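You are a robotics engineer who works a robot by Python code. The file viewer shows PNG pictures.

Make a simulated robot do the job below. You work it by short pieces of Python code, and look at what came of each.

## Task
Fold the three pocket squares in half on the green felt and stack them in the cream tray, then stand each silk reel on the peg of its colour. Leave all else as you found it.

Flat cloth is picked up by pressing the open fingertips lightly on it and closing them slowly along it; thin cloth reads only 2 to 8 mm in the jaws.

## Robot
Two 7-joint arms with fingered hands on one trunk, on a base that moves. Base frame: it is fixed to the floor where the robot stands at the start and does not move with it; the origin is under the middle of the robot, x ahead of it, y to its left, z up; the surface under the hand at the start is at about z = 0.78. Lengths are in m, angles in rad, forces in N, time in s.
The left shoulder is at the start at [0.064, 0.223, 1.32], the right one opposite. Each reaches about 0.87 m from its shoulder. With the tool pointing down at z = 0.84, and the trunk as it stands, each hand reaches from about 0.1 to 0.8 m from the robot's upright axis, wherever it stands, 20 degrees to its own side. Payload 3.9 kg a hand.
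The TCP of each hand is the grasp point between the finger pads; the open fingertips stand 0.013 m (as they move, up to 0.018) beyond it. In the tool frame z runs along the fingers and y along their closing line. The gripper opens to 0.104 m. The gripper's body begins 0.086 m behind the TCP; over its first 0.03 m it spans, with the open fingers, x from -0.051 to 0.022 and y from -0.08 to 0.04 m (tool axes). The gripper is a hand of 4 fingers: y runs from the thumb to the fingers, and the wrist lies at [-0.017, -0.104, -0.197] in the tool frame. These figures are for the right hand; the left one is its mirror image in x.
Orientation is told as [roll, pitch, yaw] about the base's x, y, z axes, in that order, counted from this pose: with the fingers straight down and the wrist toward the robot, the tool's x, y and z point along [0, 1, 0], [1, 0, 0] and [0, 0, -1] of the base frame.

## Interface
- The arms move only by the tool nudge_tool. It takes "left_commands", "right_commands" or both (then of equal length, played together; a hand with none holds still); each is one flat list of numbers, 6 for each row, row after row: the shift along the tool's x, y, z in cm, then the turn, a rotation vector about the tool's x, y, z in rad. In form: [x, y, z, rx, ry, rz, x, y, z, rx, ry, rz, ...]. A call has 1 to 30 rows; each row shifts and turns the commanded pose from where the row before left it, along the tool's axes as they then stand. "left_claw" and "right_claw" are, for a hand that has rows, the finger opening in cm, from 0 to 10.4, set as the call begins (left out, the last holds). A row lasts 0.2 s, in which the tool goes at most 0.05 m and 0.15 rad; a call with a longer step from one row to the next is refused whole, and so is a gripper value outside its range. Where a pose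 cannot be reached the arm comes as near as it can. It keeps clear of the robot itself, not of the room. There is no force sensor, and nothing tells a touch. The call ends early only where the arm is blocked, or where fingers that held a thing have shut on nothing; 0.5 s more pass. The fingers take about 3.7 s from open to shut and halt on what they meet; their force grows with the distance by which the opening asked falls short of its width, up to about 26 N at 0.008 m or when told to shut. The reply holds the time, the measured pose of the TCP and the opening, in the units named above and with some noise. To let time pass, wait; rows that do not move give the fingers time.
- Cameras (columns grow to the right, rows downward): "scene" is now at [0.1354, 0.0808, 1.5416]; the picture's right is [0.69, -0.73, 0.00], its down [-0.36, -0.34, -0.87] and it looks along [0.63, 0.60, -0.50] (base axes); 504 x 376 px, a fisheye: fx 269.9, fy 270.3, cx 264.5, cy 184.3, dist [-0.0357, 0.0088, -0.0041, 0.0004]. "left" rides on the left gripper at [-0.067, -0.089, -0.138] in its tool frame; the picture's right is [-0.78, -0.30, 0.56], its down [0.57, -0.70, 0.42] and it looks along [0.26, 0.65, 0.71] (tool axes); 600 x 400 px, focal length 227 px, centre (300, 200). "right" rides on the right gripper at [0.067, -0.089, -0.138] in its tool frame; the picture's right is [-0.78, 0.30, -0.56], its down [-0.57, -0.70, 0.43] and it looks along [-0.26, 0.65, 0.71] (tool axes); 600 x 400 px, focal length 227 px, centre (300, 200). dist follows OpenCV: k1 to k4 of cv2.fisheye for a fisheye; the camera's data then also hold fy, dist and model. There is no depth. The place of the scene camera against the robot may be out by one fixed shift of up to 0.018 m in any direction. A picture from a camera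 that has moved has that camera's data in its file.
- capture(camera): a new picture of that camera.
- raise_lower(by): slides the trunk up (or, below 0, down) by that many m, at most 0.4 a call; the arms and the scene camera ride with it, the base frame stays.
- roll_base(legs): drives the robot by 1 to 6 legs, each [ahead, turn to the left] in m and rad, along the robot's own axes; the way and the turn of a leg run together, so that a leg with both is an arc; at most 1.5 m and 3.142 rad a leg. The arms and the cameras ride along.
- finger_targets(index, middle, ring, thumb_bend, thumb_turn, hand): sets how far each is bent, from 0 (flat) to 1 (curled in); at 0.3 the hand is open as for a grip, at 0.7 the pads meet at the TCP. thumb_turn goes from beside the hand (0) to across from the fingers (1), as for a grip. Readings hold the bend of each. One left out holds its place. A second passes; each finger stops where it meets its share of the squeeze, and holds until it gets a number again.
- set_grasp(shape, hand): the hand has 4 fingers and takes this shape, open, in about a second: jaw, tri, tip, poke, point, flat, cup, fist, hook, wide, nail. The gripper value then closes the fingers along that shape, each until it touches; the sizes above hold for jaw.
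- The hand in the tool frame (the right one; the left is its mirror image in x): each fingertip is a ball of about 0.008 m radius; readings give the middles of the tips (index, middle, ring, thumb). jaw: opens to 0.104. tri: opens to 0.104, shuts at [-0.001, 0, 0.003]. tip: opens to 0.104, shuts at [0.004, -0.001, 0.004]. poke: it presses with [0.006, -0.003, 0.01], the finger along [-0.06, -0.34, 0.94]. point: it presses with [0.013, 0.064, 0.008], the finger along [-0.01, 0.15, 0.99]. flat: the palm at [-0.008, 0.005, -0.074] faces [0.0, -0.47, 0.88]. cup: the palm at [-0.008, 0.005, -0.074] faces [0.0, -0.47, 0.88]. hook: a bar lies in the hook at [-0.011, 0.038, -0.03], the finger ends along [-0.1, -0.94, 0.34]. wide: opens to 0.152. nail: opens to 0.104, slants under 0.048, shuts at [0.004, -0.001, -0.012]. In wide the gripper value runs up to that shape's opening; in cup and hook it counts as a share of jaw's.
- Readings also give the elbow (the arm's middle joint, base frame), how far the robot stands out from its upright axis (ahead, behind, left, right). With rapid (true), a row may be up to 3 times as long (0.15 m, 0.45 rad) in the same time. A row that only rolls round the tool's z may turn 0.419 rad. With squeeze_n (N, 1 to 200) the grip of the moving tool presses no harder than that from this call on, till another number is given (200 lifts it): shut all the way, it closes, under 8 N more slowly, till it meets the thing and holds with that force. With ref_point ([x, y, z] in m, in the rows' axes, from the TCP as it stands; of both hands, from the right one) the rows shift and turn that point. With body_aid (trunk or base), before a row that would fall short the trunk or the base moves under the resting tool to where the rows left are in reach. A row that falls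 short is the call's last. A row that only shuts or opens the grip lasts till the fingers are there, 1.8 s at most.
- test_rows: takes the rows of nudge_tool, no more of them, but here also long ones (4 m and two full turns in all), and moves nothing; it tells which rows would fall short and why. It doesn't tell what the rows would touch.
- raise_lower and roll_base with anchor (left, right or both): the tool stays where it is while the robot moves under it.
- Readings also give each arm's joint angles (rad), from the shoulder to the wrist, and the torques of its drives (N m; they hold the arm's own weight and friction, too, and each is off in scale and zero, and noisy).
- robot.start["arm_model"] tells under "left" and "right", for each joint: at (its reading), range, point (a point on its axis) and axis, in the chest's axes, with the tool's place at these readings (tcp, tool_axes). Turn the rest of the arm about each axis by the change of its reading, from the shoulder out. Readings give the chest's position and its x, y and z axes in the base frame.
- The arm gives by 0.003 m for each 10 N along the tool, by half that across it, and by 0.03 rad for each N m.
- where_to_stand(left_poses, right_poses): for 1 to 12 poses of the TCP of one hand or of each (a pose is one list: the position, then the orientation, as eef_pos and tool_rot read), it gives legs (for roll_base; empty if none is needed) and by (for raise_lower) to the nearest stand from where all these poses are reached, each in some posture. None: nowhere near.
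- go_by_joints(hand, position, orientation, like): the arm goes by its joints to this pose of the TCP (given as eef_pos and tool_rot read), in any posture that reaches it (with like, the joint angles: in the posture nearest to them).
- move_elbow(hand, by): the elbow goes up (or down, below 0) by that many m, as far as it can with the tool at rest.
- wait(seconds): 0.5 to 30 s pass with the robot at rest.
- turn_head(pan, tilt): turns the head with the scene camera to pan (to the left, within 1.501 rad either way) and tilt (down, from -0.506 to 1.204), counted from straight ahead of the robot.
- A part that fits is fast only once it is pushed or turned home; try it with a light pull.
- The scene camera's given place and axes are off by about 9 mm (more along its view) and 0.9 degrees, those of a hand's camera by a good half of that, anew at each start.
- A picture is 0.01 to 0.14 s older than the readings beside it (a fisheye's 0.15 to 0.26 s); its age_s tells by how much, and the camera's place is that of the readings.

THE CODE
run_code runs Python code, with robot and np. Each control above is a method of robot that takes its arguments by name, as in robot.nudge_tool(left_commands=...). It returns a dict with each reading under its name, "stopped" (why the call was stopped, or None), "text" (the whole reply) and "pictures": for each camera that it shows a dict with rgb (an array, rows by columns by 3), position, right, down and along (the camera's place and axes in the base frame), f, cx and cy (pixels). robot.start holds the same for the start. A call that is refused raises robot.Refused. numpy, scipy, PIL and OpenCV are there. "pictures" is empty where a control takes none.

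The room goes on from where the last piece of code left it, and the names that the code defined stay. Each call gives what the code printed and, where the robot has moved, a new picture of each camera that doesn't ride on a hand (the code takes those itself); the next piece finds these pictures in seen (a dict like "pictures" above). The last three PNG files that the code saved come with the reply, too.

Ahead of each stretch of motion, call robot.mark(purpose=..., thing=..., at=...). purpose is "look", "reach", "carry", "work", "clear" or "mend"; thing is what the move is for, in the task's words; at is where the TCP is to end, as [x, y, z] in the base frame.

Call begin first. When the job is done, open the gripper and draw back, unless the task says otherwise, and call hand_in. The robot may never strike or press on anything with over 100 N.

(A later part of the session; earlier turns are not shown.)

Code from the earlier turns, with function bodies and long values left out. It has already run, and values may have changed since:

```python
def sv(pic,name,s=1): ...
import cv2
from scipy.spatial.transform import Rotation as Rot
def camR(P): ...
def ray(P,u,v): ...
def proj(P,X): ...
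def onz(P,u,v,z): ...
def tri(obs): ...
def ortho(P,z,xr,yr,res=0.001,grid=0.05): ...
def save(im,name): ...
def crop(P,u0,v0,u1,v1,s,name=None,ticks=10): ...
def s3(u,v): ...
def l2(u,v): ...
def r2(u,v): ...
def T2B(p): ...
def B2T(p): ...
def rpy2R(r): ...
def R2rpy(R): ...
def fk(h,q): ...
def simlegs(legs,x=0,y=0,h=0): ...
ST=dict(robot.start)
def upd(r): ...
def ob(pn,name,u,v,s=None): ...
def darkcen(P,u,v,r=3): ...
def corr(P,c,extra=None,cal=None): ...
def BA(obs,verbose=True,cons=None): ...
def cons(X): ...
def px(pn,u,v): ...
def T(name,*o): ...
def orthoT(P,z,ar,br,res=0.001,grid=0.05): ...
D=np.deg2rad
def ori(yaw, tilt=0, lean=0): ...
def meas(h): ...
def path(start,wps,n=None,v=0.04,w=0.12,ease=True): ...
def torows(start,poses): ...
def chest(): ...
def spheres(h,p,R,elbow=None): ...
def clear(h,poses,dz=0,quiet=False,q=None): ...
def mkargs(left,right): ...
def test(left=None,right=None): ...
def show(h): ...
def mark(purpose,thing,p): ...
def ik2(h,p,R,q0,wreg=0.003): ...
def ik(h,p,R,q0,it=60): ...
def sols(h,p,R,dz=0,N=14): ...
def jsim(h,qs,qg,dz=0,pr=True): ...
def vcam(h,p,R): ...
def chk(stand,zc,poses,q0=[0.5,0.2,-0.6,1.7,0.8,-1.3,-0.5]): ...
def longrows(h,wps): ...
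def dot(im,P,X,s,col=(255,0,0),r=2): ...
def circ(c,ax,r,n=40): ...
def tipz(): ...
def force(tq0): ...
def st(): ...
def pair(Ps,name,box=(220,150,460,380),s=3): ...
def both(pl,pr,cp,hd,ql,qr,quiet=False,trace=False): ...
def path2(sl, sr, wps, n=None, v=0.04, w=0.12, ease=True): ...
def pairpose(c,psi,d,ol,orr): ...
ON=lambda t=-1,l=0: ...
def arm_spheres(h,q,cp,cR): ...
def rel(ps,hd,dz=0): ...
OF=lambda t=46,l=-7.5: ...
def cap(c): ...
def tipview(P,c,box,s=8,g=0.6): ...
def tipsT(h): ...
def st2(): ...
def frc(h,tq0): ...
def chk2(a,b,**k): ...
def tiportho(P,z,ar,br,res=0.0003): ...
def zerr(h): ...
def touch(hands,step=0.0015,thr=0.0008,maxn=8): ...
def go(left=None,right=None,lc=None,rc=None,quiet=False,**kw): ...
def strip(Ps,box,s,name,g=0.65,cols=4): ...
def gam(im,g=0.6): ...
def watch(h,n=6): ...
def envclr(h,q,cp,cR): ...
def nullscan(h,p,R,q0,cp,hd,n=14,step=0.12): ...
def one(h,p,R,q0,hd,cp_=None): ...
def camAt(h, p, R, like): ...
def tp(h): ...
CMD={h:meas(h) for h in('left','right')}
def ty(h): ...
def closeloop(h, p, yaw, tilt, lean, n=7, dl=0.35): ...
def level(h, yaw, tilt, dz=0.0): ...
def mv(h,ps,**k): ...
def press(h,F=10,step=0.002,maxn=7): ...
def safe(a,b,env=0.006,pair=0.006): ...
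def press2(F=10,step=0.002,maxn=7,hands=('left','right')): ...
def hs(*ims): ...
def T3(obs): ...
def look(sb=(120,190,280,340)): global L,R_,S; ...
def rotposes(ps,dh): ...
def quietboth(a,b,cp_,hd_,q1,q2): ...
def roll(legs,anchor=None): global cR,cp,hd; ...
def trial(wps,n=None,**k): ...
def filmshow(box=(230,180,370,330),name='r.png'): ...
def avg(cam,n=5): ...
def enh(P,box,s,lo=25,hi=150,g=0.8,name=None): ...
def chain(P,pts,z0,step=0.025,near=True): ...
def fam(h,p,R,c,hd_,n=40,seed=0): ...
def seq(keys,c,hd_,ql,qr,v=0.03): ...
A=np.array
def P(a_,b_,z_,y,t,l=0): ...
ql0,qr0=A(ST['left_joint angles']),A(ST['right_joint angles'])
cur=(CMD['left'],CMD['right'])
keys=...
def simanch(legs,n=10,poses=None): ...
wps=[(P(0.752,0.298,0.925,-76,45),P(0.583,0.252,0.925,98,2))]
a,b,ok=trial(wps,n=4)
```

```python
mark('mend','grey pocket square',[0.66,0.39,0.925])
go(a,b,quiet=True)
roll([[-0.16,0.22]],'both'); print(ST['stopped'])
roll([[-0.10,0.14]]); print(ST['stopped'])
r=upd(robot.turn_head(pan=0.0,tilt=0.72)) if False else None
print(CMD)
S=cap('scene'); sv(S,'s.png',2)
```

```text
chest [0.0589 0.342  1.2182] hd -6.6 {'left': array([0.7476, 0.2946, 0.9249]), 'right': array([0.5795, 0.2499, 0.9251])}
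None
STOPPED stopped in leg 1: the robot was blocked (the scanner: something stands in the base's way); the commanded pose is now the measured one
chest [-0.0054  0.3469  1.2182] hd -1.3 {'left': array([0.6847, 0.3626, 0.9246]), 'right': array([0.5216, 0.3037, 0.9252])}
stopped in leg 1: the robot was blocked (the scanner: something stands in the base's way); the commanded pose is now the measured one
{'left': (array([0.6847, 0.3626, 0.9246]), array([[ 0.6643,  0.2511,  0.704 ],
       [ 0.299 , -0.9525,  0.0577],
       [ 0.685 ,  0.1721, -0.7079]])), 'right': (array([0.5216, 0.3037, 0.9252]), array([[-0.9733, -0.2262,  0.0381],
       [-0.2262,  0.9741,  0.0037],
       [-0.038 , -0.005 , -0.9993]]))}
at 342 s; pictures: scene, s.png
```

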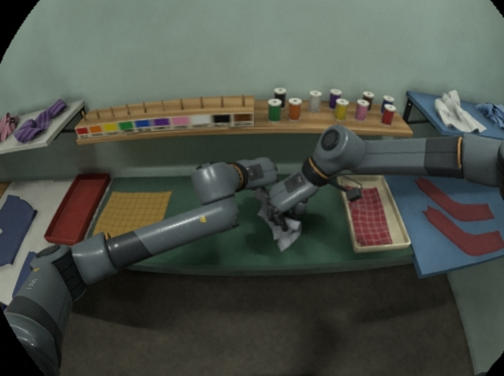

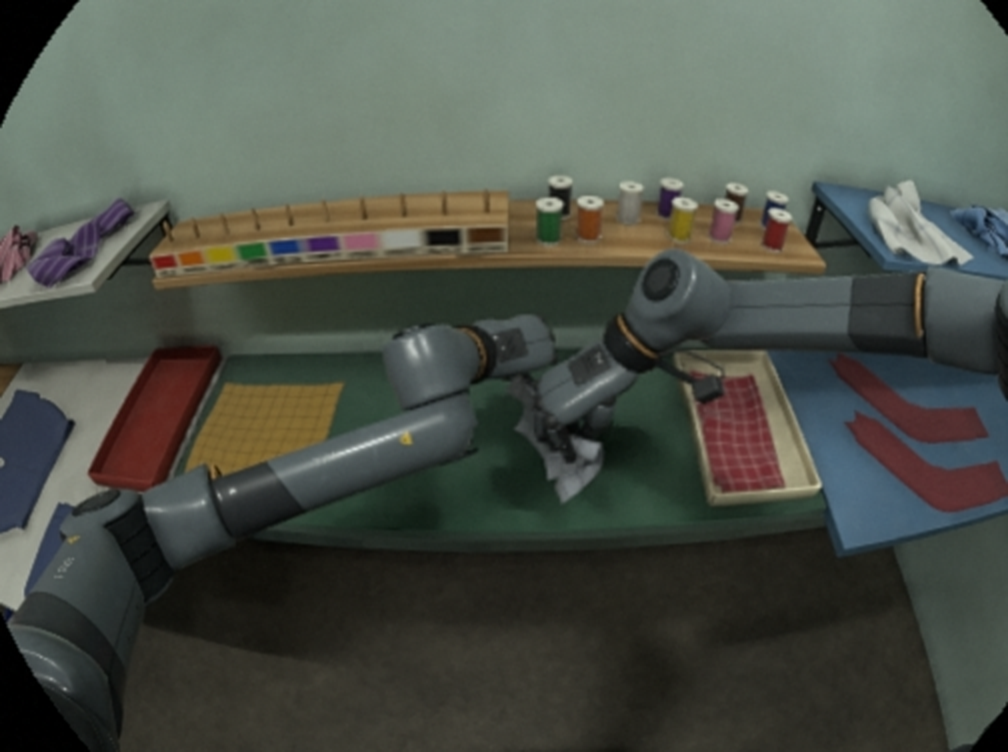

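```python
def ori2(th,yaw,tilt,pitch): return Rot.from_euler('y',-D(pitch)).as_matrix()@Rot.from_euler('z',D(th)).as_matrix()@ori(yaw,tilt)
def pair(ca,cb,th,zl,zr,tl,pl_,pr_,d=0.174,tr=0):
    u=A([np.cos(D(th)),np.sin(D(th))])*d/2
    return ((A([ca+u[0],cb+u[1],zl]),ori2(th,-88,tl,pl_)),(A([ca-u[0],cb-u[1],zr]),ori2(th,86,tr,pr_)))
C=corr(S,'S') if False else None
wps=[pair(0.56,0.345,45,0.928,0.926,36,4,6),pair(0.475,0.35,76,0.92,0.905,26,8,18),pair(0.465,0.35,80,0.875,0.855,22,10,25)]
a,b,ok=trial(wps,n=16)
w2=[pair(0.50,0.35,78,0.86,0.84,22,12,30),pair(0.56,0.35,74,0.82,0.82,22,15,38)]
a2,b2=path2(a[-1],b[-1],w2,n=6); safe(a+a2,b+b2)
for uv in [(150,262),(250,266),(350,264)]: print(B2T(onz(corr(S,'S'),*uv,0.778)).round(3))
```

```text
{'env': (0.046, 0, 'left', 'kn', 'shelf'), 'pair': (0.021, 8, 'cam', 'kn'), 'ik': (0.0, 15, 'right'), 'marg': (0.37, 12, 'left', 6), 'swmin': (0.354, 13, 'left'), 'swmax': (0.5, 4, 'right')} 
   ql [ 0.21  0.48 -0.97  2.06 -0.46 -1.55  0.83] qr [ 1.5   0.87 -1.86  1.66 -1.22  0.98  1.07]
True reach ok
{'env': (0.043, 21, 'right', 'index', 'table'), 'pair': (0.014, 21, 'cam', 'kn'), 'ik': (0.0, 21, 'right'), 'marg': (0.37, 12, 'left', 6), 'swmin': (0.354, 13, 'left'), 'swmax': (0.5, 4, 'right')} 
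   ql [ 0.35  0.46 -0.95  1.66 -0.44 -1.18  0.9 ] qr [ 1.4   0.79 -1.81  1.46 -1.37  0.8   1.1 ]
[0.502 0.674 0.778]
[0.502 0.389 0.778]
[0.496 0.115 0.778]
at 342 s; pictures: scene
```

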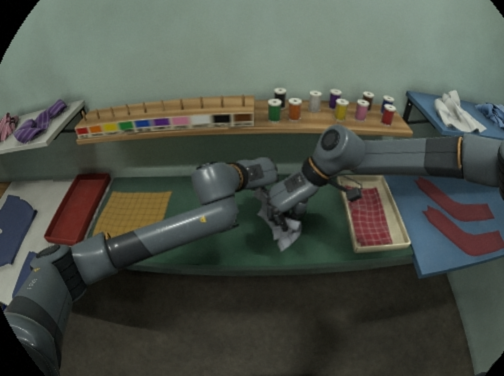

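```python
mark('mend','grey pocket square',wps[-1][0][0])
go(a,b); L=avg('left',3); R_=avg('right',3); S=avg('scene',3)
save(gam(cv2.resize(L['rgb'],None,fx=1.8,fy=1.8),0.6),'l.png'); save(gam(cv2.resize(R_['rgb'],None,fx=1.8,fy=1.8),0.6),'r.png'); enh(S,(180,190,340,330),6,15,150,name='s.png')
```

```text
left t 345.5 pos [0.4792 0.4356 0.8742] err [-0.0009 -0.0001 -0.0008] rot [0.001 0.001 0.001] w 0.0 tq [8.97, -0.19, 3.37, 6.88, -1.5, 0.12, 0.07]
right t 345.5 pos [0.4501 0.2644 0.8549] err [ 0.0002  0.0001 -0.0001] rot [ 0.001 -0.    -0.005] w 0.0 tq [17.39, 4.96, 6.75, -1.45, 0.79, 0.12, -0.15]
at 346 s; pictures: scene, l.png, r.png, s.png
```

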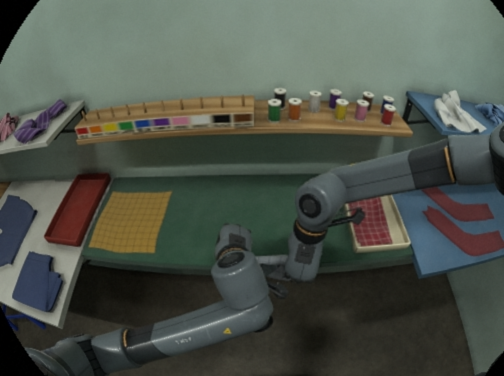

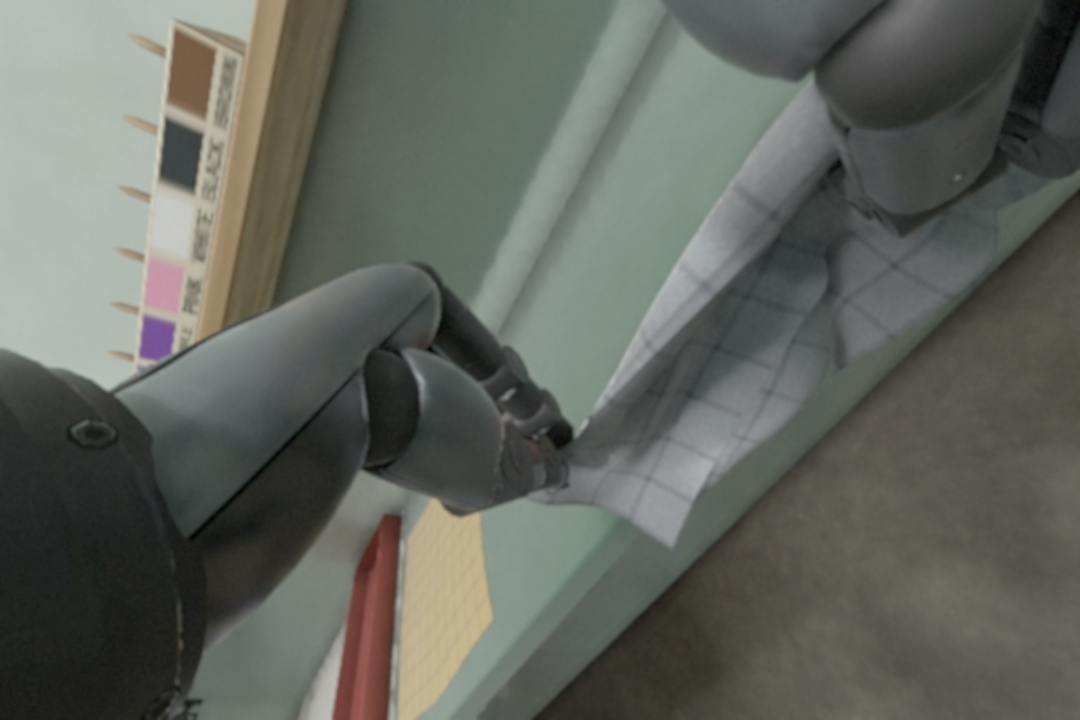

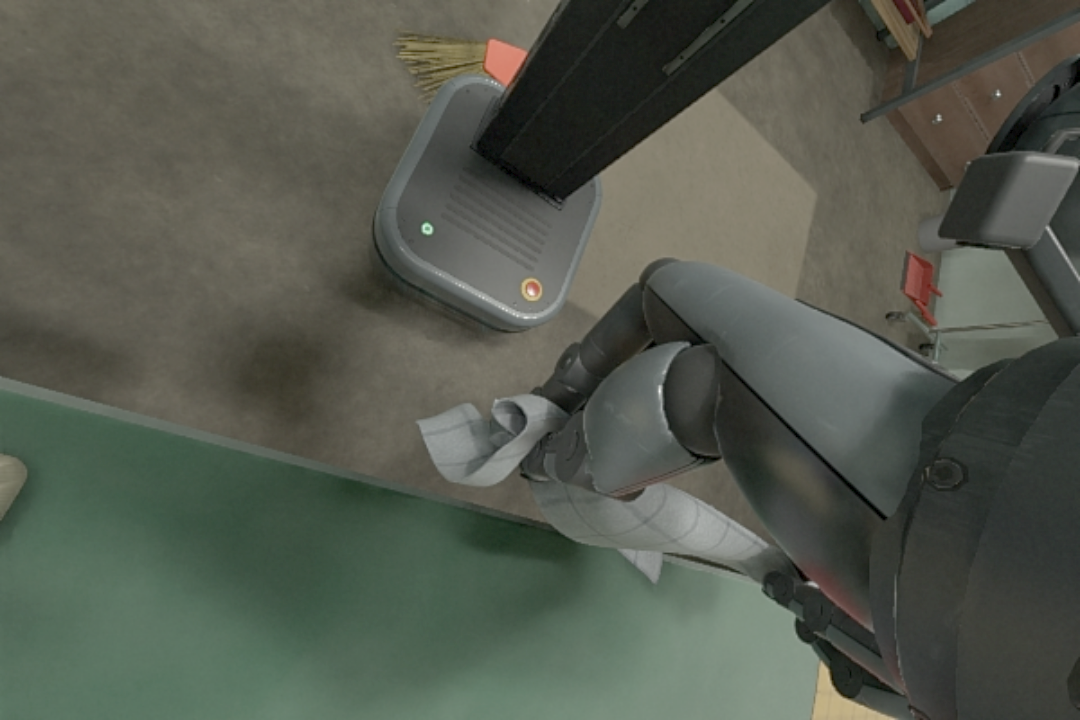

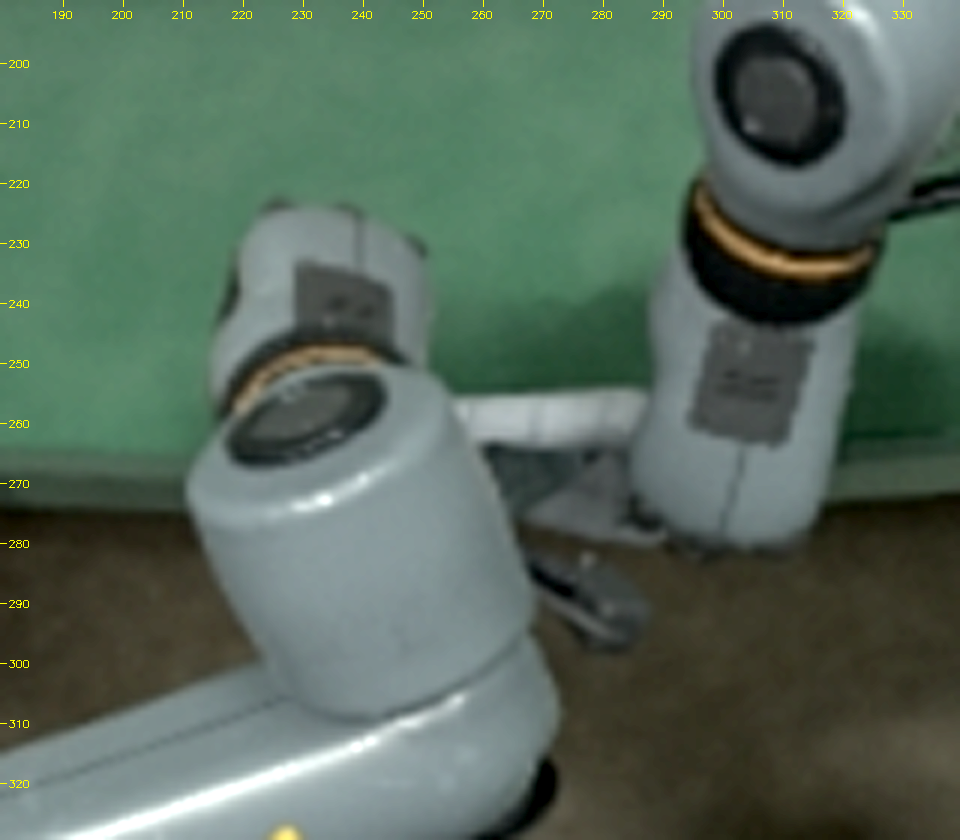

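```python
print('corner',B2T(onz(R_,365,323,0.781)).round(3))
print('edge R',[B2T(onz(R_,u/1.8,v/1.8,0.778)).round(3).tolist() for u,v in [(0,378),(250,447),(500,513),(745,577)]])
print('edge R inner',[B2T(onz(R_,u/1.8,v/1.8,0.778)).round(3).tolist() for u,v in [(0,390),(250,456),(500,519)]])
print('edge L',[B2T(onz(L,u/1.8,v/1.8,0.778)).round(3).tolist() for u,v in [(615,520),(500,640),(425,712)]],[B2T(onz(L,u/1.8,v/1.8,0.778)).round(3).tolist() for u,v in [(640,528),(520,650),(455,715)]])
print('broom',[B2T(onz(R_,u/1.8,v/1.8,0.02)).round(3).tolist() for u,v in [(400,38),(430,95),(490,42),(525,55),(505,80)]],'base rear',[B2T(onz(R_,u/1.8,v/1.8,0.25)).round(3).tolist() for u,v in [(455,82),(378,225),(520,330),(598,190)]])
enh(R_,(200,190,460,345),5,20,170,name='r.png'); enh(L,(270,60,600,330),3,20,170,name='l.png')
```

```text
corner [0.512 0.432 0.781]
edge R [[0.496, 0.075, 0.778], [0.497, 0.161, 0.778], [0.496, 0.295, 0.778], [0.493, 0.533, 0.778]]
edge R inner [[0.5, 0.077, 0.778], [0.5, 0.162, 0.778], [0.499, 0.296, 0.778]]
edge L [[0.501, 0.499, 0.778], [0.509, 0.668, 0.778], [0.523, 0.844, 0.778]] [[0.485, 0.483, 0.778], [0.489, 0.639, 0.778], [0.494, 0.766, 0.778]]
broom [[-0.352, 0.004, 0.02], [-0.27, 0.114, 0.02], [-0.51, 0.186, 0.02], [-0.551, 0.28, 0.02], [-0.443, 0.259, 0.02]] base rear [[-0.158, 0.158, 0.25], [0.177, 0.146, 0.25], [0.234, 0.465, 0.25], [-0.151, 0.524, 0.25]]
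at 346 s; pictures: r.png, l.png
```

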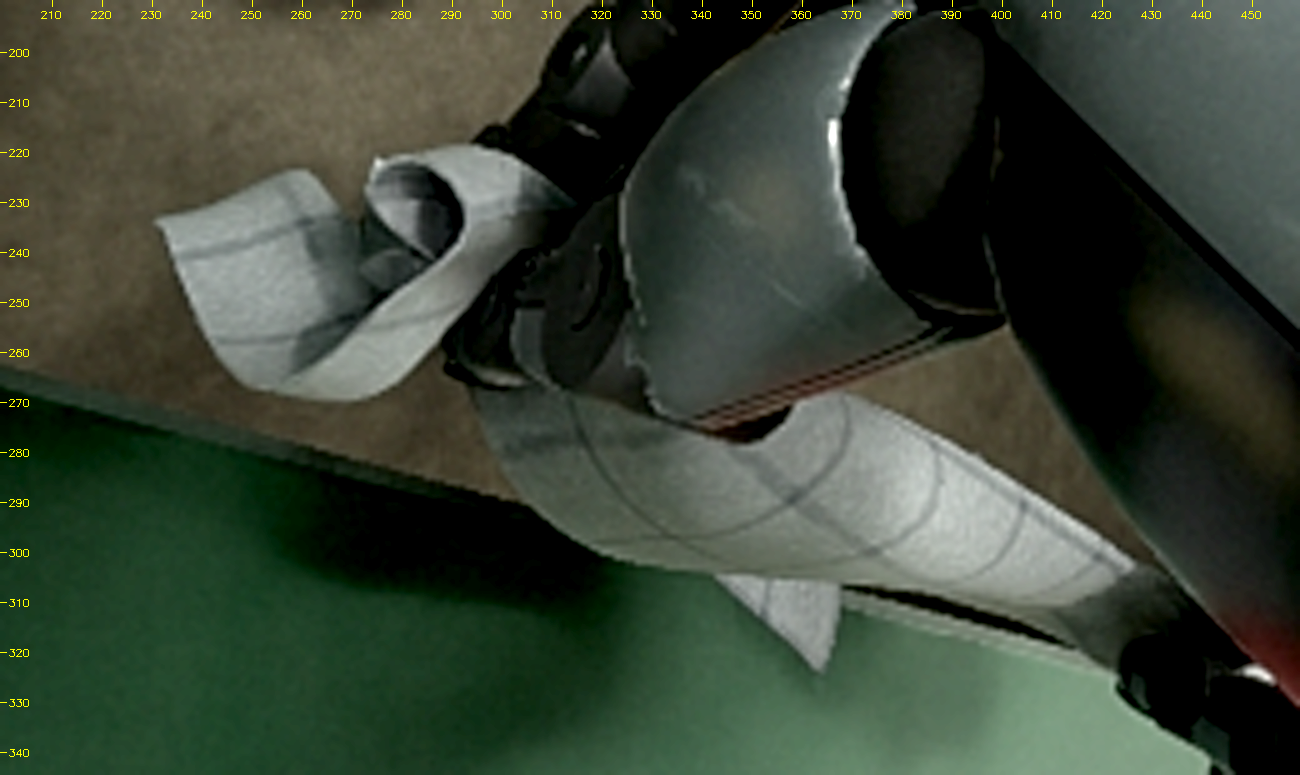

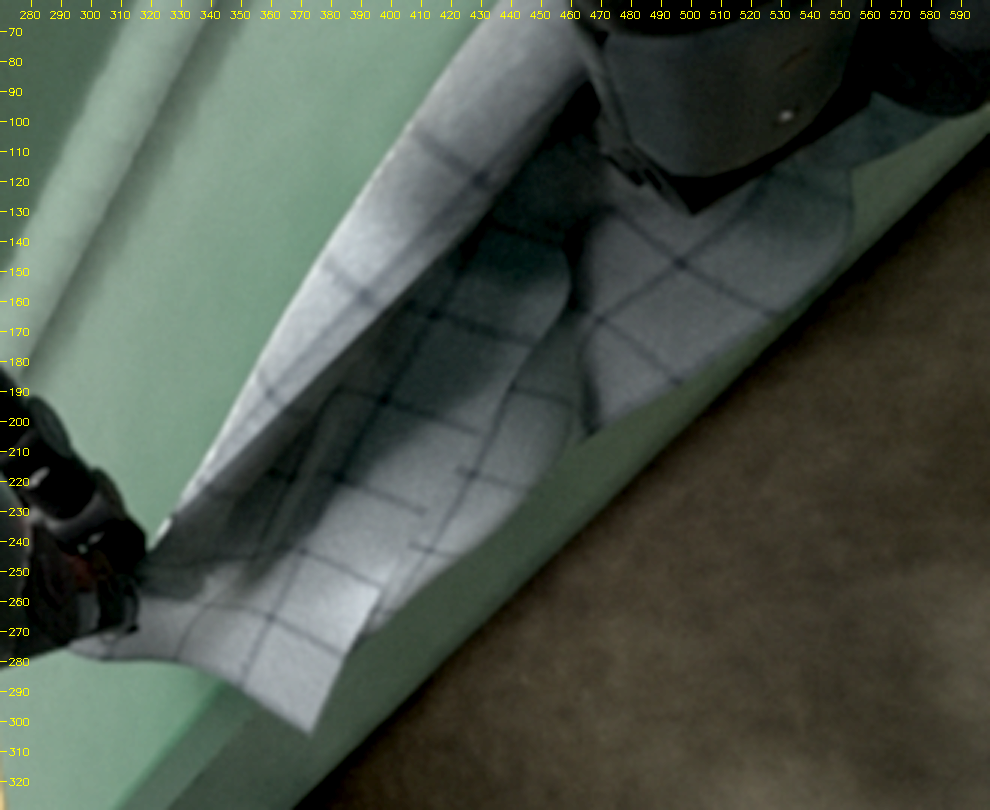

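```python
wps=[pair(0.432,0.35,88,0.868,0.85,22,12,25)]
a,b,ok=trial(wps,n=5)
if ok:
    go(a,b,quiet=True); R_=cap('right'); L=cap('left')
    enh(R_,(200,190,460,345),5,20,170,name='r.png'); enh(L,(270,60,600,330),3,20,170,name='l.png')
```

```text
{'env': (0.116, 0, 'right', 'ring', 'table'), 'pair': (0.026, 0, 'cam', 'palm2'), 'ik': (0.0, 4, 'right'), 'marg': (0.39, 2, 'left', 6), 'swmin': (0.347, 4, 'left'), 'swmax': (0.433, 0, 'right')} 
   ql [ 0.05  0.39 -0.99  2.08 -0.68 -1.61  0.89] qr [ 1.52  0.84 -1.88  1.71 -1.28  1.02  1.06]
True reach ok
at 347 s; pictures: scene, r.png, l.png
```

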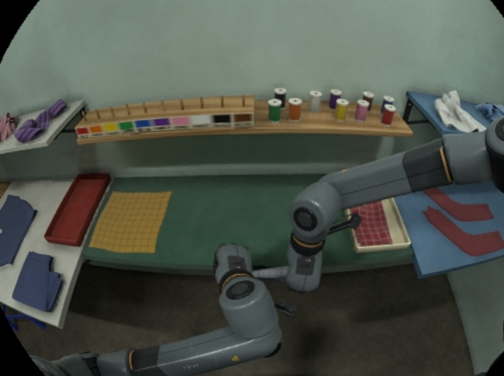

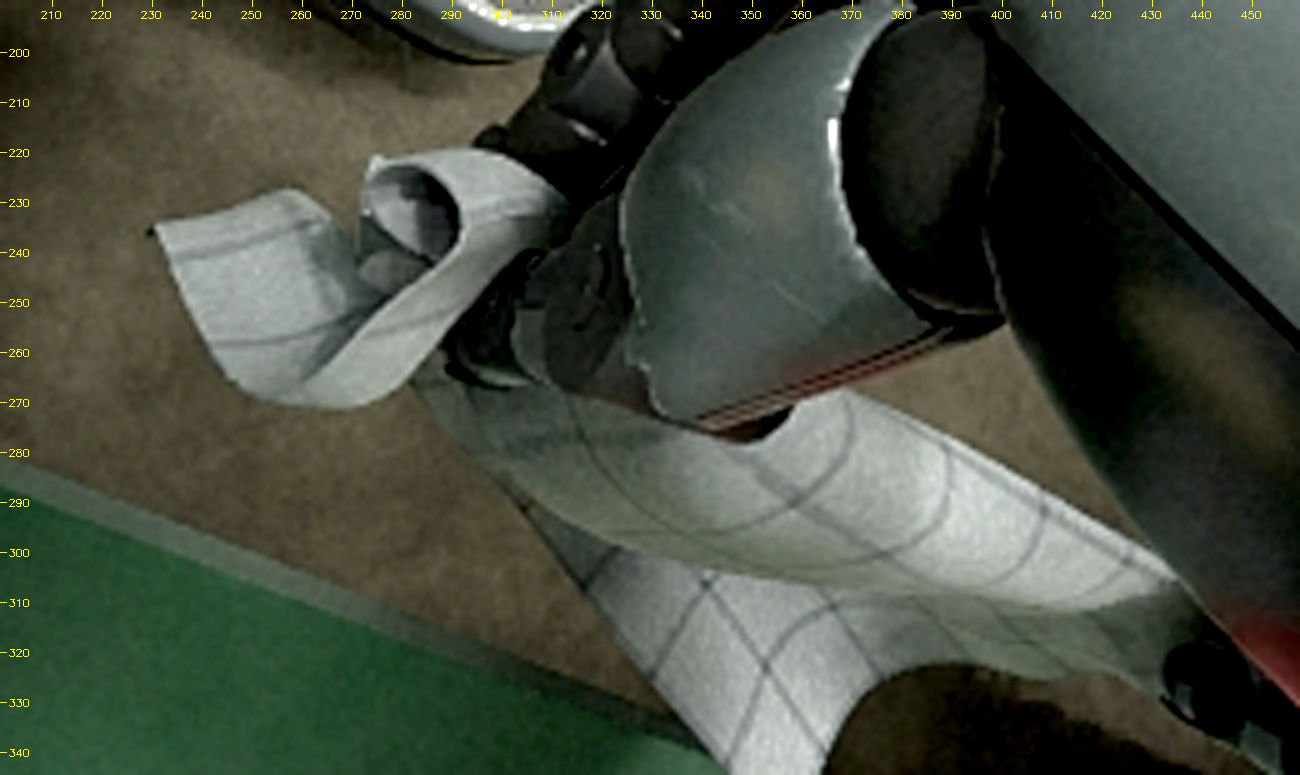

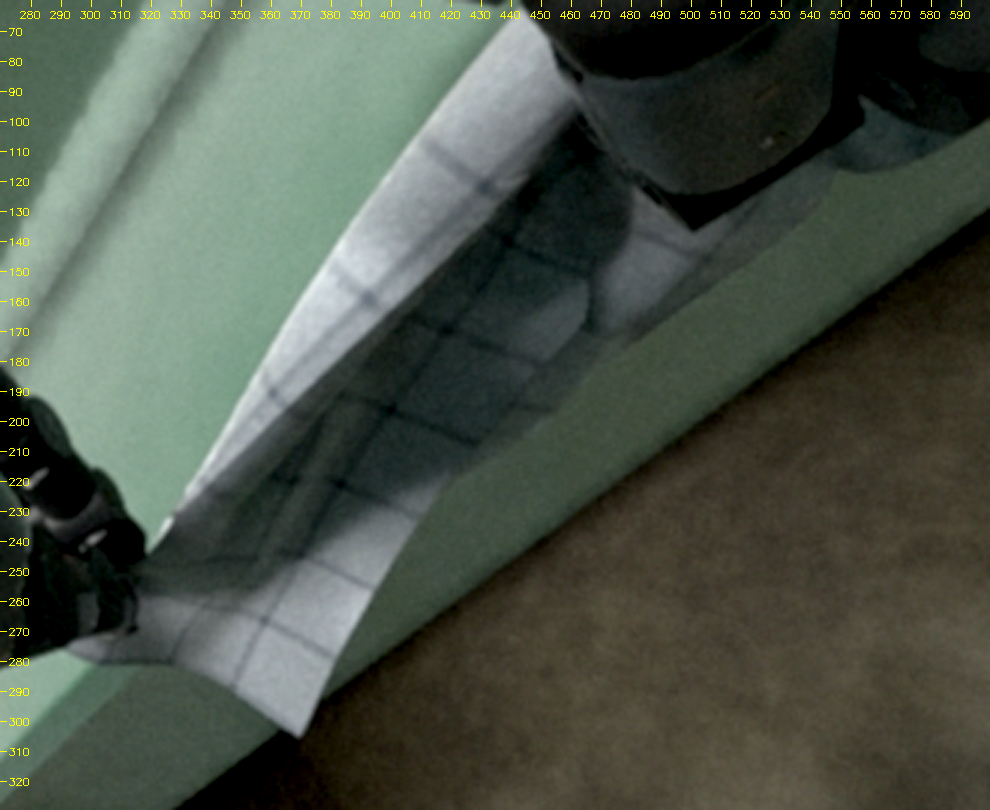

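```python
wps=[pair(0.425,0.35,92,0.915,0.875,24,12,25),pair(0.418,0.35,94,0.905,0.865,23,12,25),pair(0.43,0.35,88,0.862,0.84,22,12,25)]
a,b,ok=trial(wps,n=8)
if ok:
    go(a,b,quiet=True); R_=cap('right'); L=cap('left')
    enh(R_,(200,190,470,400),4,20,170,name='r.png'); enh(L,(270,60,600,400),3,20,170,name='l.png')
```

```text
{'env': (0.115, 7, 'left', 'index', 'table'), 'pair': (0.027, 1, 'cam', 'palm2'), 'ik': (0.0001, 4, 'left'), 'marg': (0.29, 2, 'left', 6), 'swmin': (0.327, 3, 'left'), 'swmax': (0.424, 7, 'right')} 
   ql [-0.11  0.24 -0.88  2.04 -0.82 -1.47  0.76] qr [ 1.47  0.84 -1.84  1.7  -1.33  1.03  1.07]
True reach ok
at 350 s; pictures: scene, r.png, l.png
```

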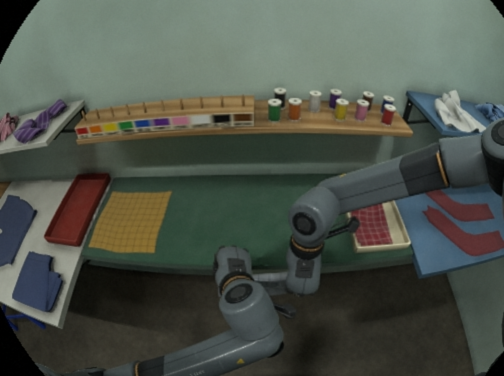

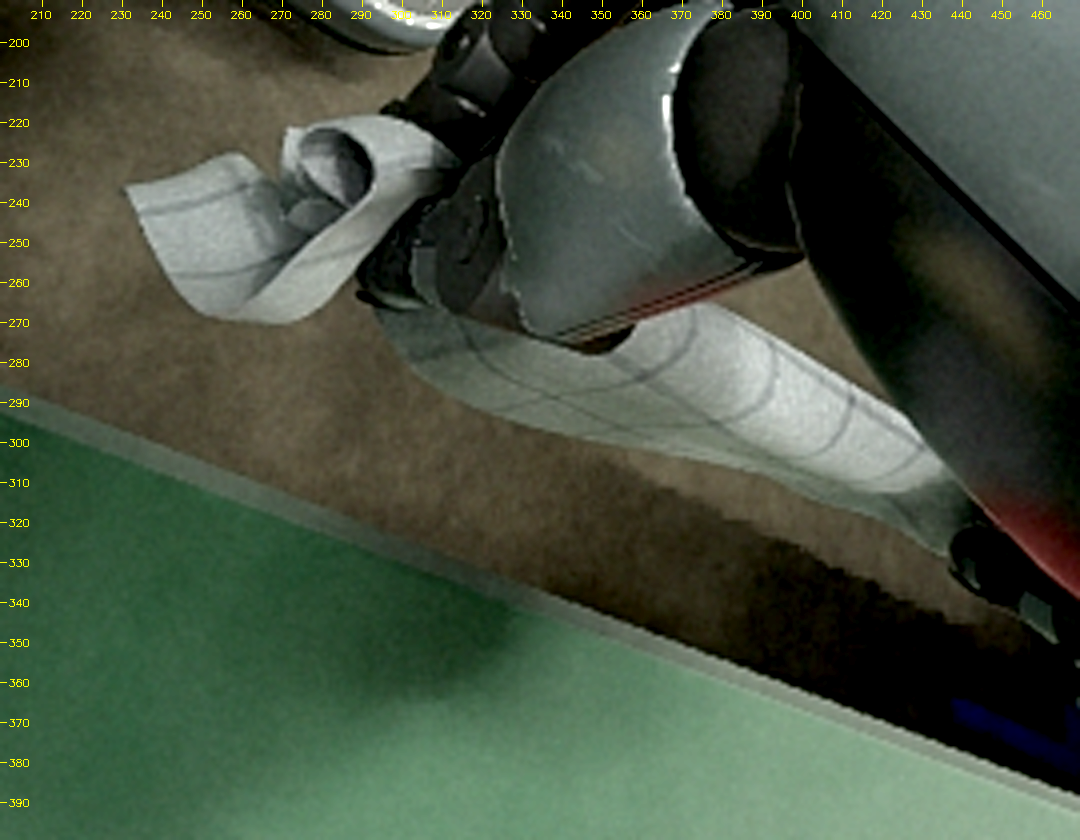

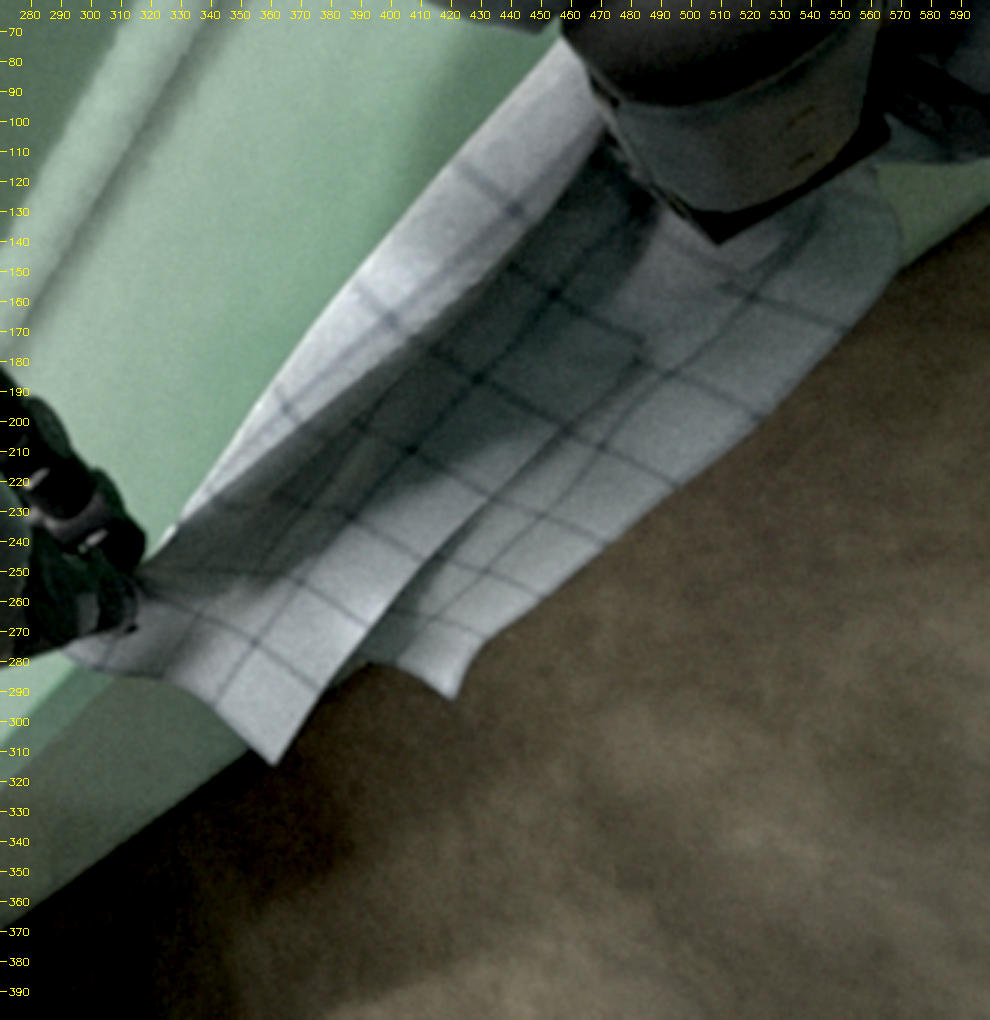

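```python
wps=[pair(0.49,0.35,82,0.835,0.825,22,14,28),pair(0.548,0.35,73,0.822,0.82,20,18,34)]
a,b,ok=trial(wps,n=8)
if ok:
    go(a,b,quiet=True); R_=avg('right',2); L=avg('left',2); S=avg('scene',3)
    enh(R_,(200,130,470,360),4,20,170,name='r.png'); enh(L,(270,30,600,400),3,20,170,name='l.png'); enh(S,(200,200,340,310),7,15,150,name='s.png')
```

```text
{'env': (0.047, 7, 'right', 'index', 'table'), 'pair': (0.02, 7, 'cam', 'kn'), 'ik': (0.0001, 0, 'right'), 'marg': (0.42, 0, 'left', 6), 'swmin': (0.355, 0, 'left'), 'swmax': (0.476, 7, 'right')} 
   ql [ 0.28  0.46 -0.91  1.7  -0.53 -1.12  0.9 ] qr [ 1.4   0.8  -1.81  1.46 -1.3   0.84  1.07]
True reach ok
at 353 s; pictures: scene, r.png, l.png, s.png
```

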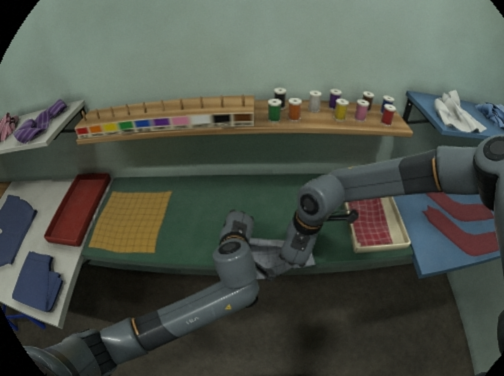

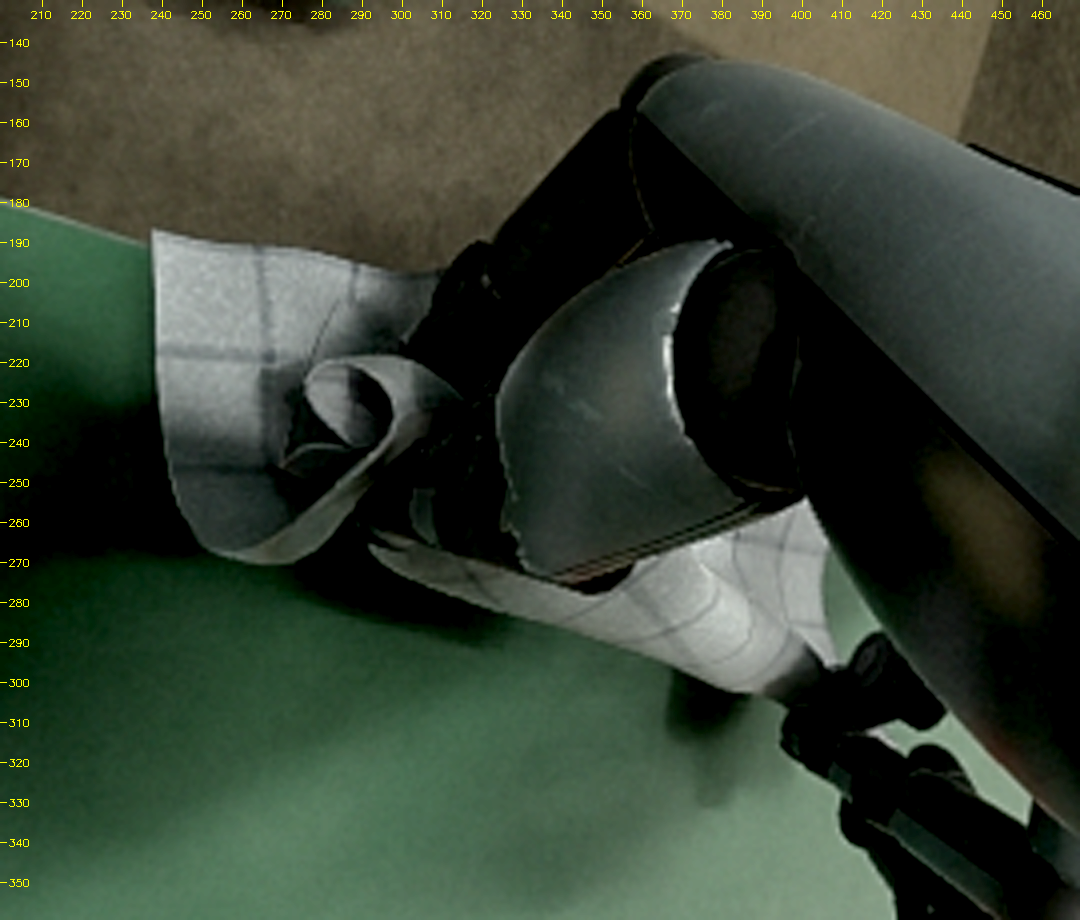

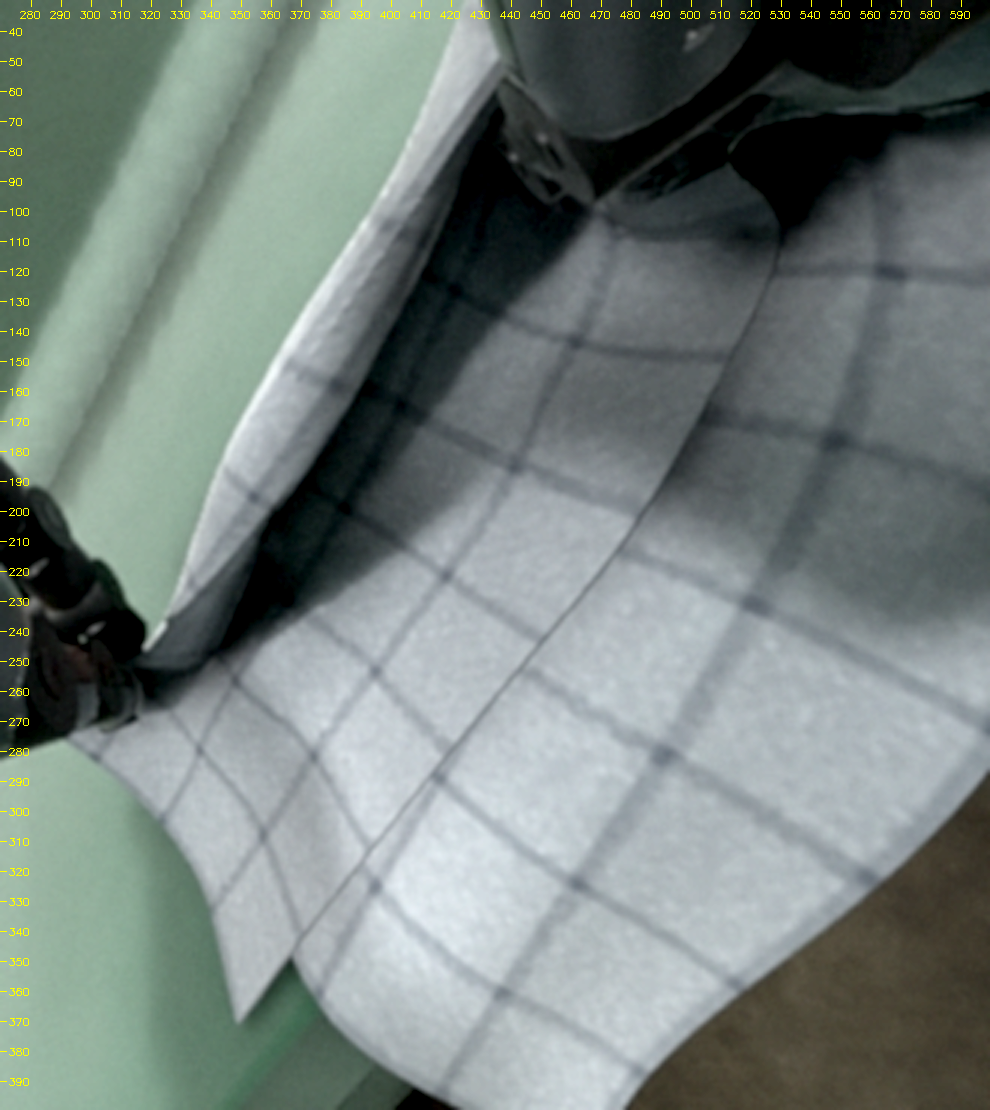

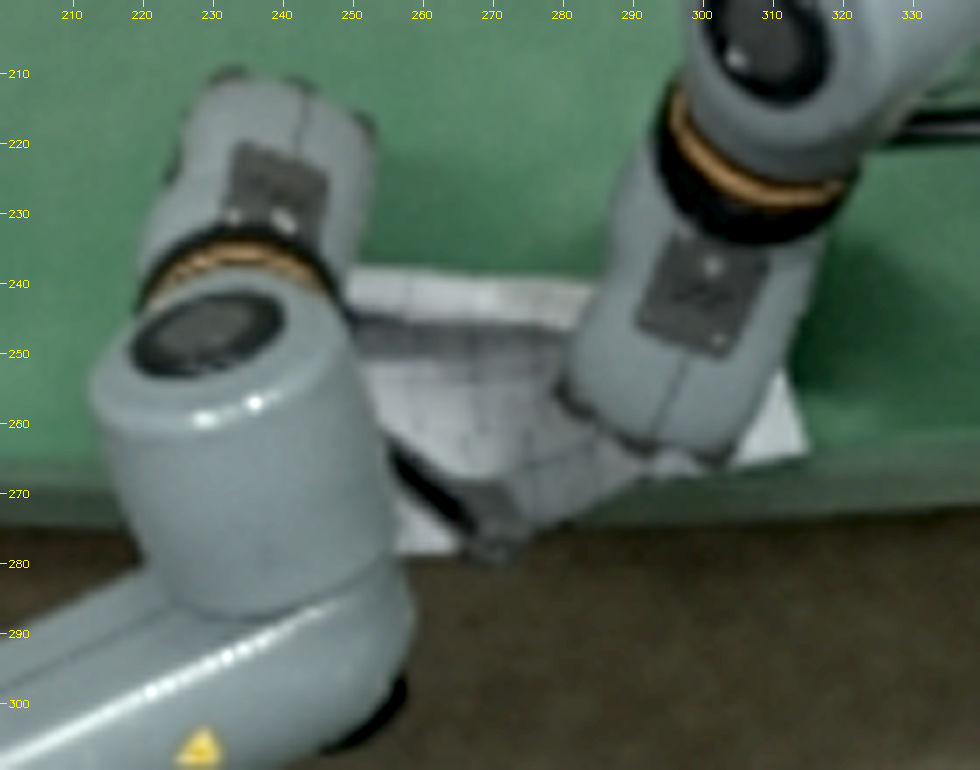

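```python
print('corner R',B2T(onz(R_,238,187,0.781)).round(3),'edge',B2T(onz(R_,220,185,0.778)).round(3))
wps=[((CMD['left'][0]+[0.016,-0.006,0],ori2(66,-88,18,20)),(CMD['right'][0]+[-0.020,0.008,-0.002],ori2(76,86,0,34)))]
print(np.linalg.norm(wps[0][0][0]-wps[0][1][0]))
a,b,ok=trial(wps,n=4)
if ok:
    go(a,b,quiet=True); R_=avg('right',2); L=avg('left',2); S=avg('scene',3)
    enh(R_,(200,130,470,360),4,20,170,name='r.png'); enh(L,(270,30,600,400),3,20,170,name='l.png'); enh(S,(200,200,340,310),7,15,150,name='s.png')
```

```text
corner R [0.496 0.216 0.781] edge [0.499 0.202 0.778]
0.17546428680992182
{'env': (0.048, 0, 'right', 'index', 'table'), 'pair': (0.01, 3, 'cam', 'kn'), 'ik': (0.0, 3, 'right'), 'marg': (0.62, 0, 'right', 3), 'swmin': (0.445, 0, 'left'), 'swmax': (0.474, 0, 'right')} 
   ql [ 0.32  0.52 -0.94  1.69 -0.48 -0.99  0.89] qr [ 1.46  0.77 -1.88  1.52 -1.31  0.81  1.11]
True reach ok
at 355 s; pictures: scene, r.png, l.png, s.png
```

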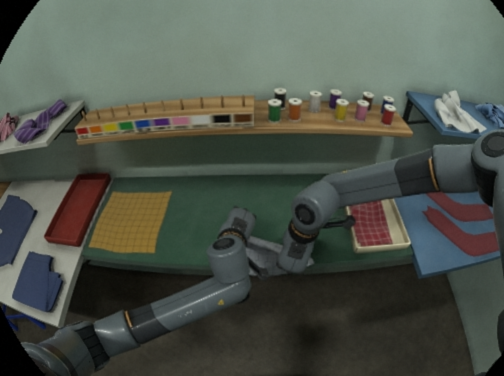

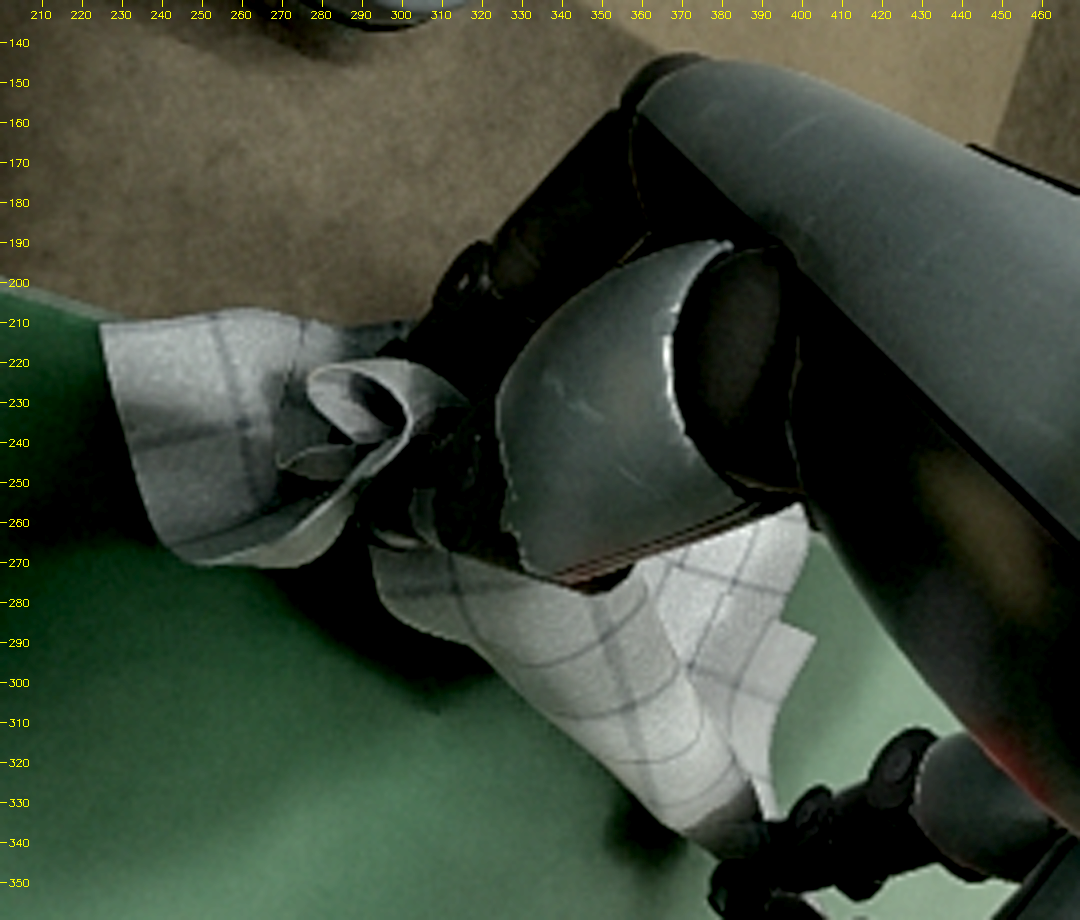

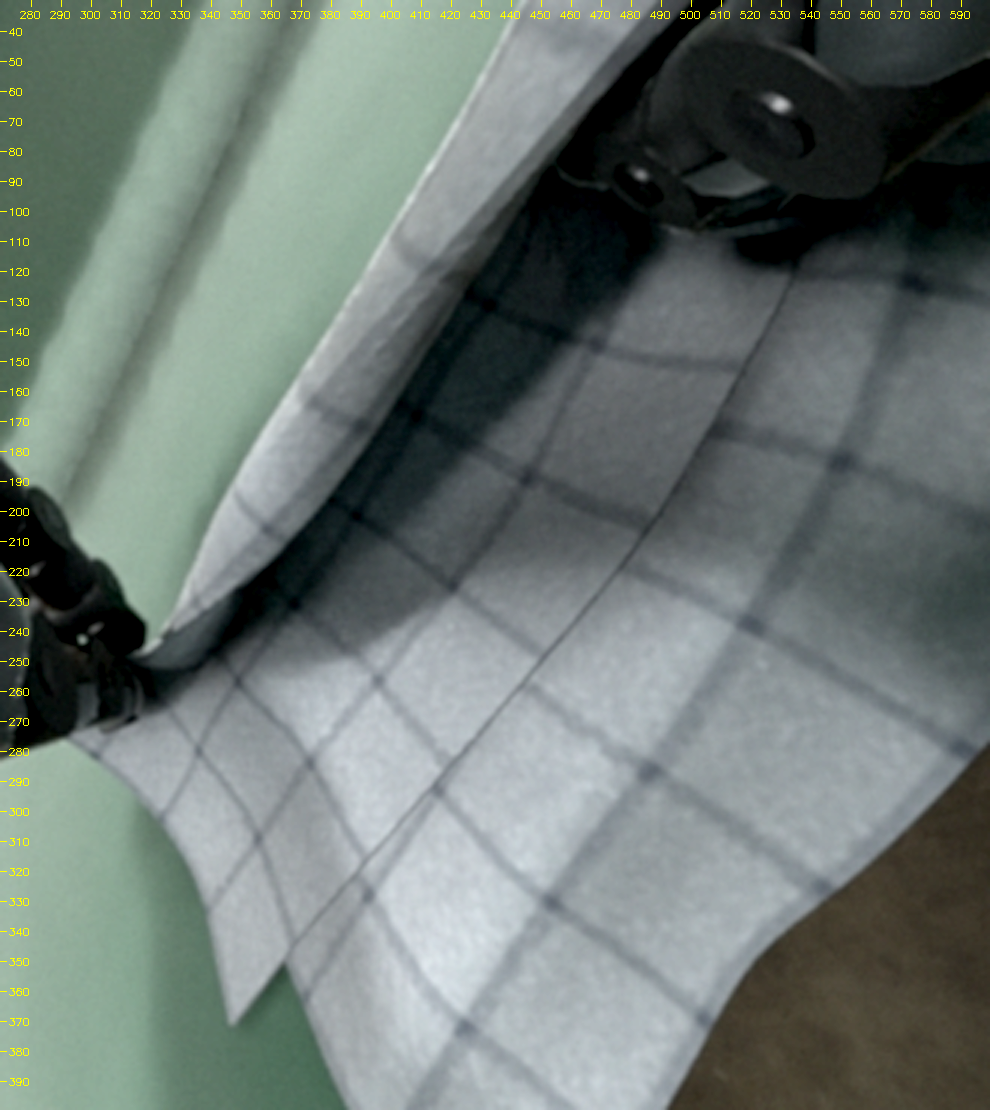

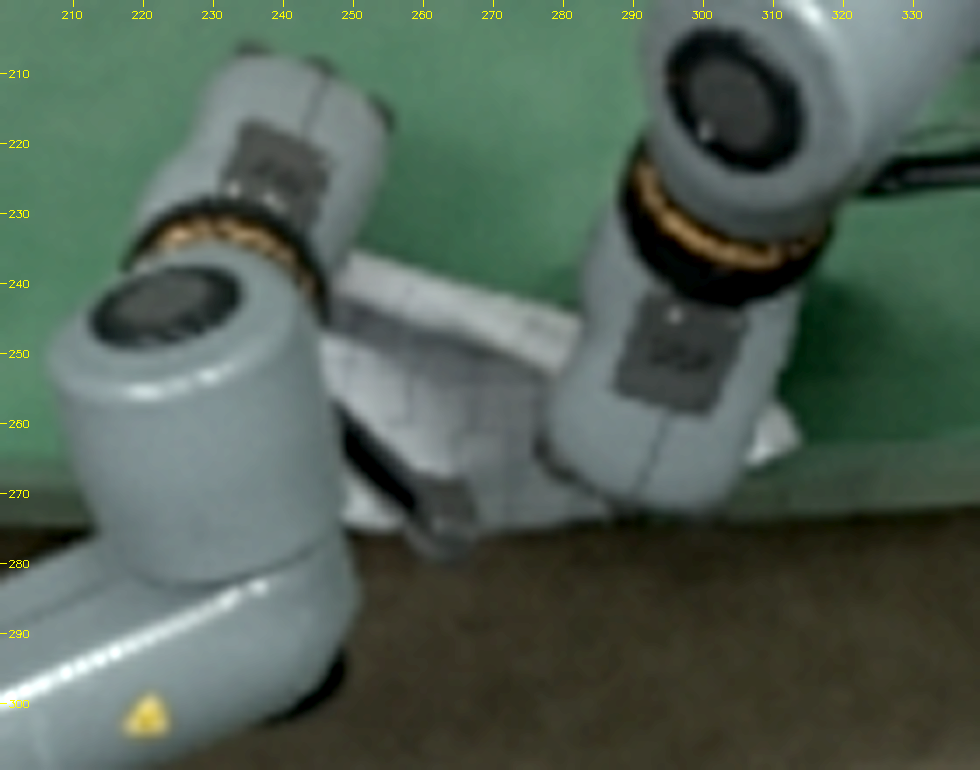

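```python
pl,pr=CMD['left'][0],CMD['right'][0]
wps=[((pl,CMD['left'][1]),(pr+[0.002,0,0.030],ori2(84,86,0,30))),
     ((pl,CMD['left'][1]),(pr+[-0.006,0.0,0.030],ori2(98,86,0,28))),
     ((pl,CMD['left'][1]),(pr+[-0.006,0.0,0.002],ori2(100,86,0,30)))]
a,b,ok=trial(wps,n=8)
if ok:
    go(None,b,quiet=True); R_=avg('right',2); L=avg('left',2); S=avg('scene',3)
    enh(R_,(180,130,470,380),4,20,170,name='r.png'); enh(L,(270,30,600,400),3,20,170,name='l.png'); enh(S,(200,200,340,310),7,15,150,name='s.png')
```

```text
{'env': (0.06, 7, 'right', 'index', 'table'), 'pair': (0.009, 0, 'cam', 'kn'), 'ik': (0.0, 7, 'right'), 'marg': (0.61, 0, 'right', 3), 'swmin': (0.449, 0, 'left'), 'swmax': (0.484, 7, 'right')} 
   ql [ 0.33  0.53 -0.95  1.69 -0.48 -0.99  0.9 ] qr [ 1.48  0.64 -1.86  1.42 -1.37  1.1   0.87]
True reach ok
at 357 s; pictures: scene, r.png, l.png, s.png
```

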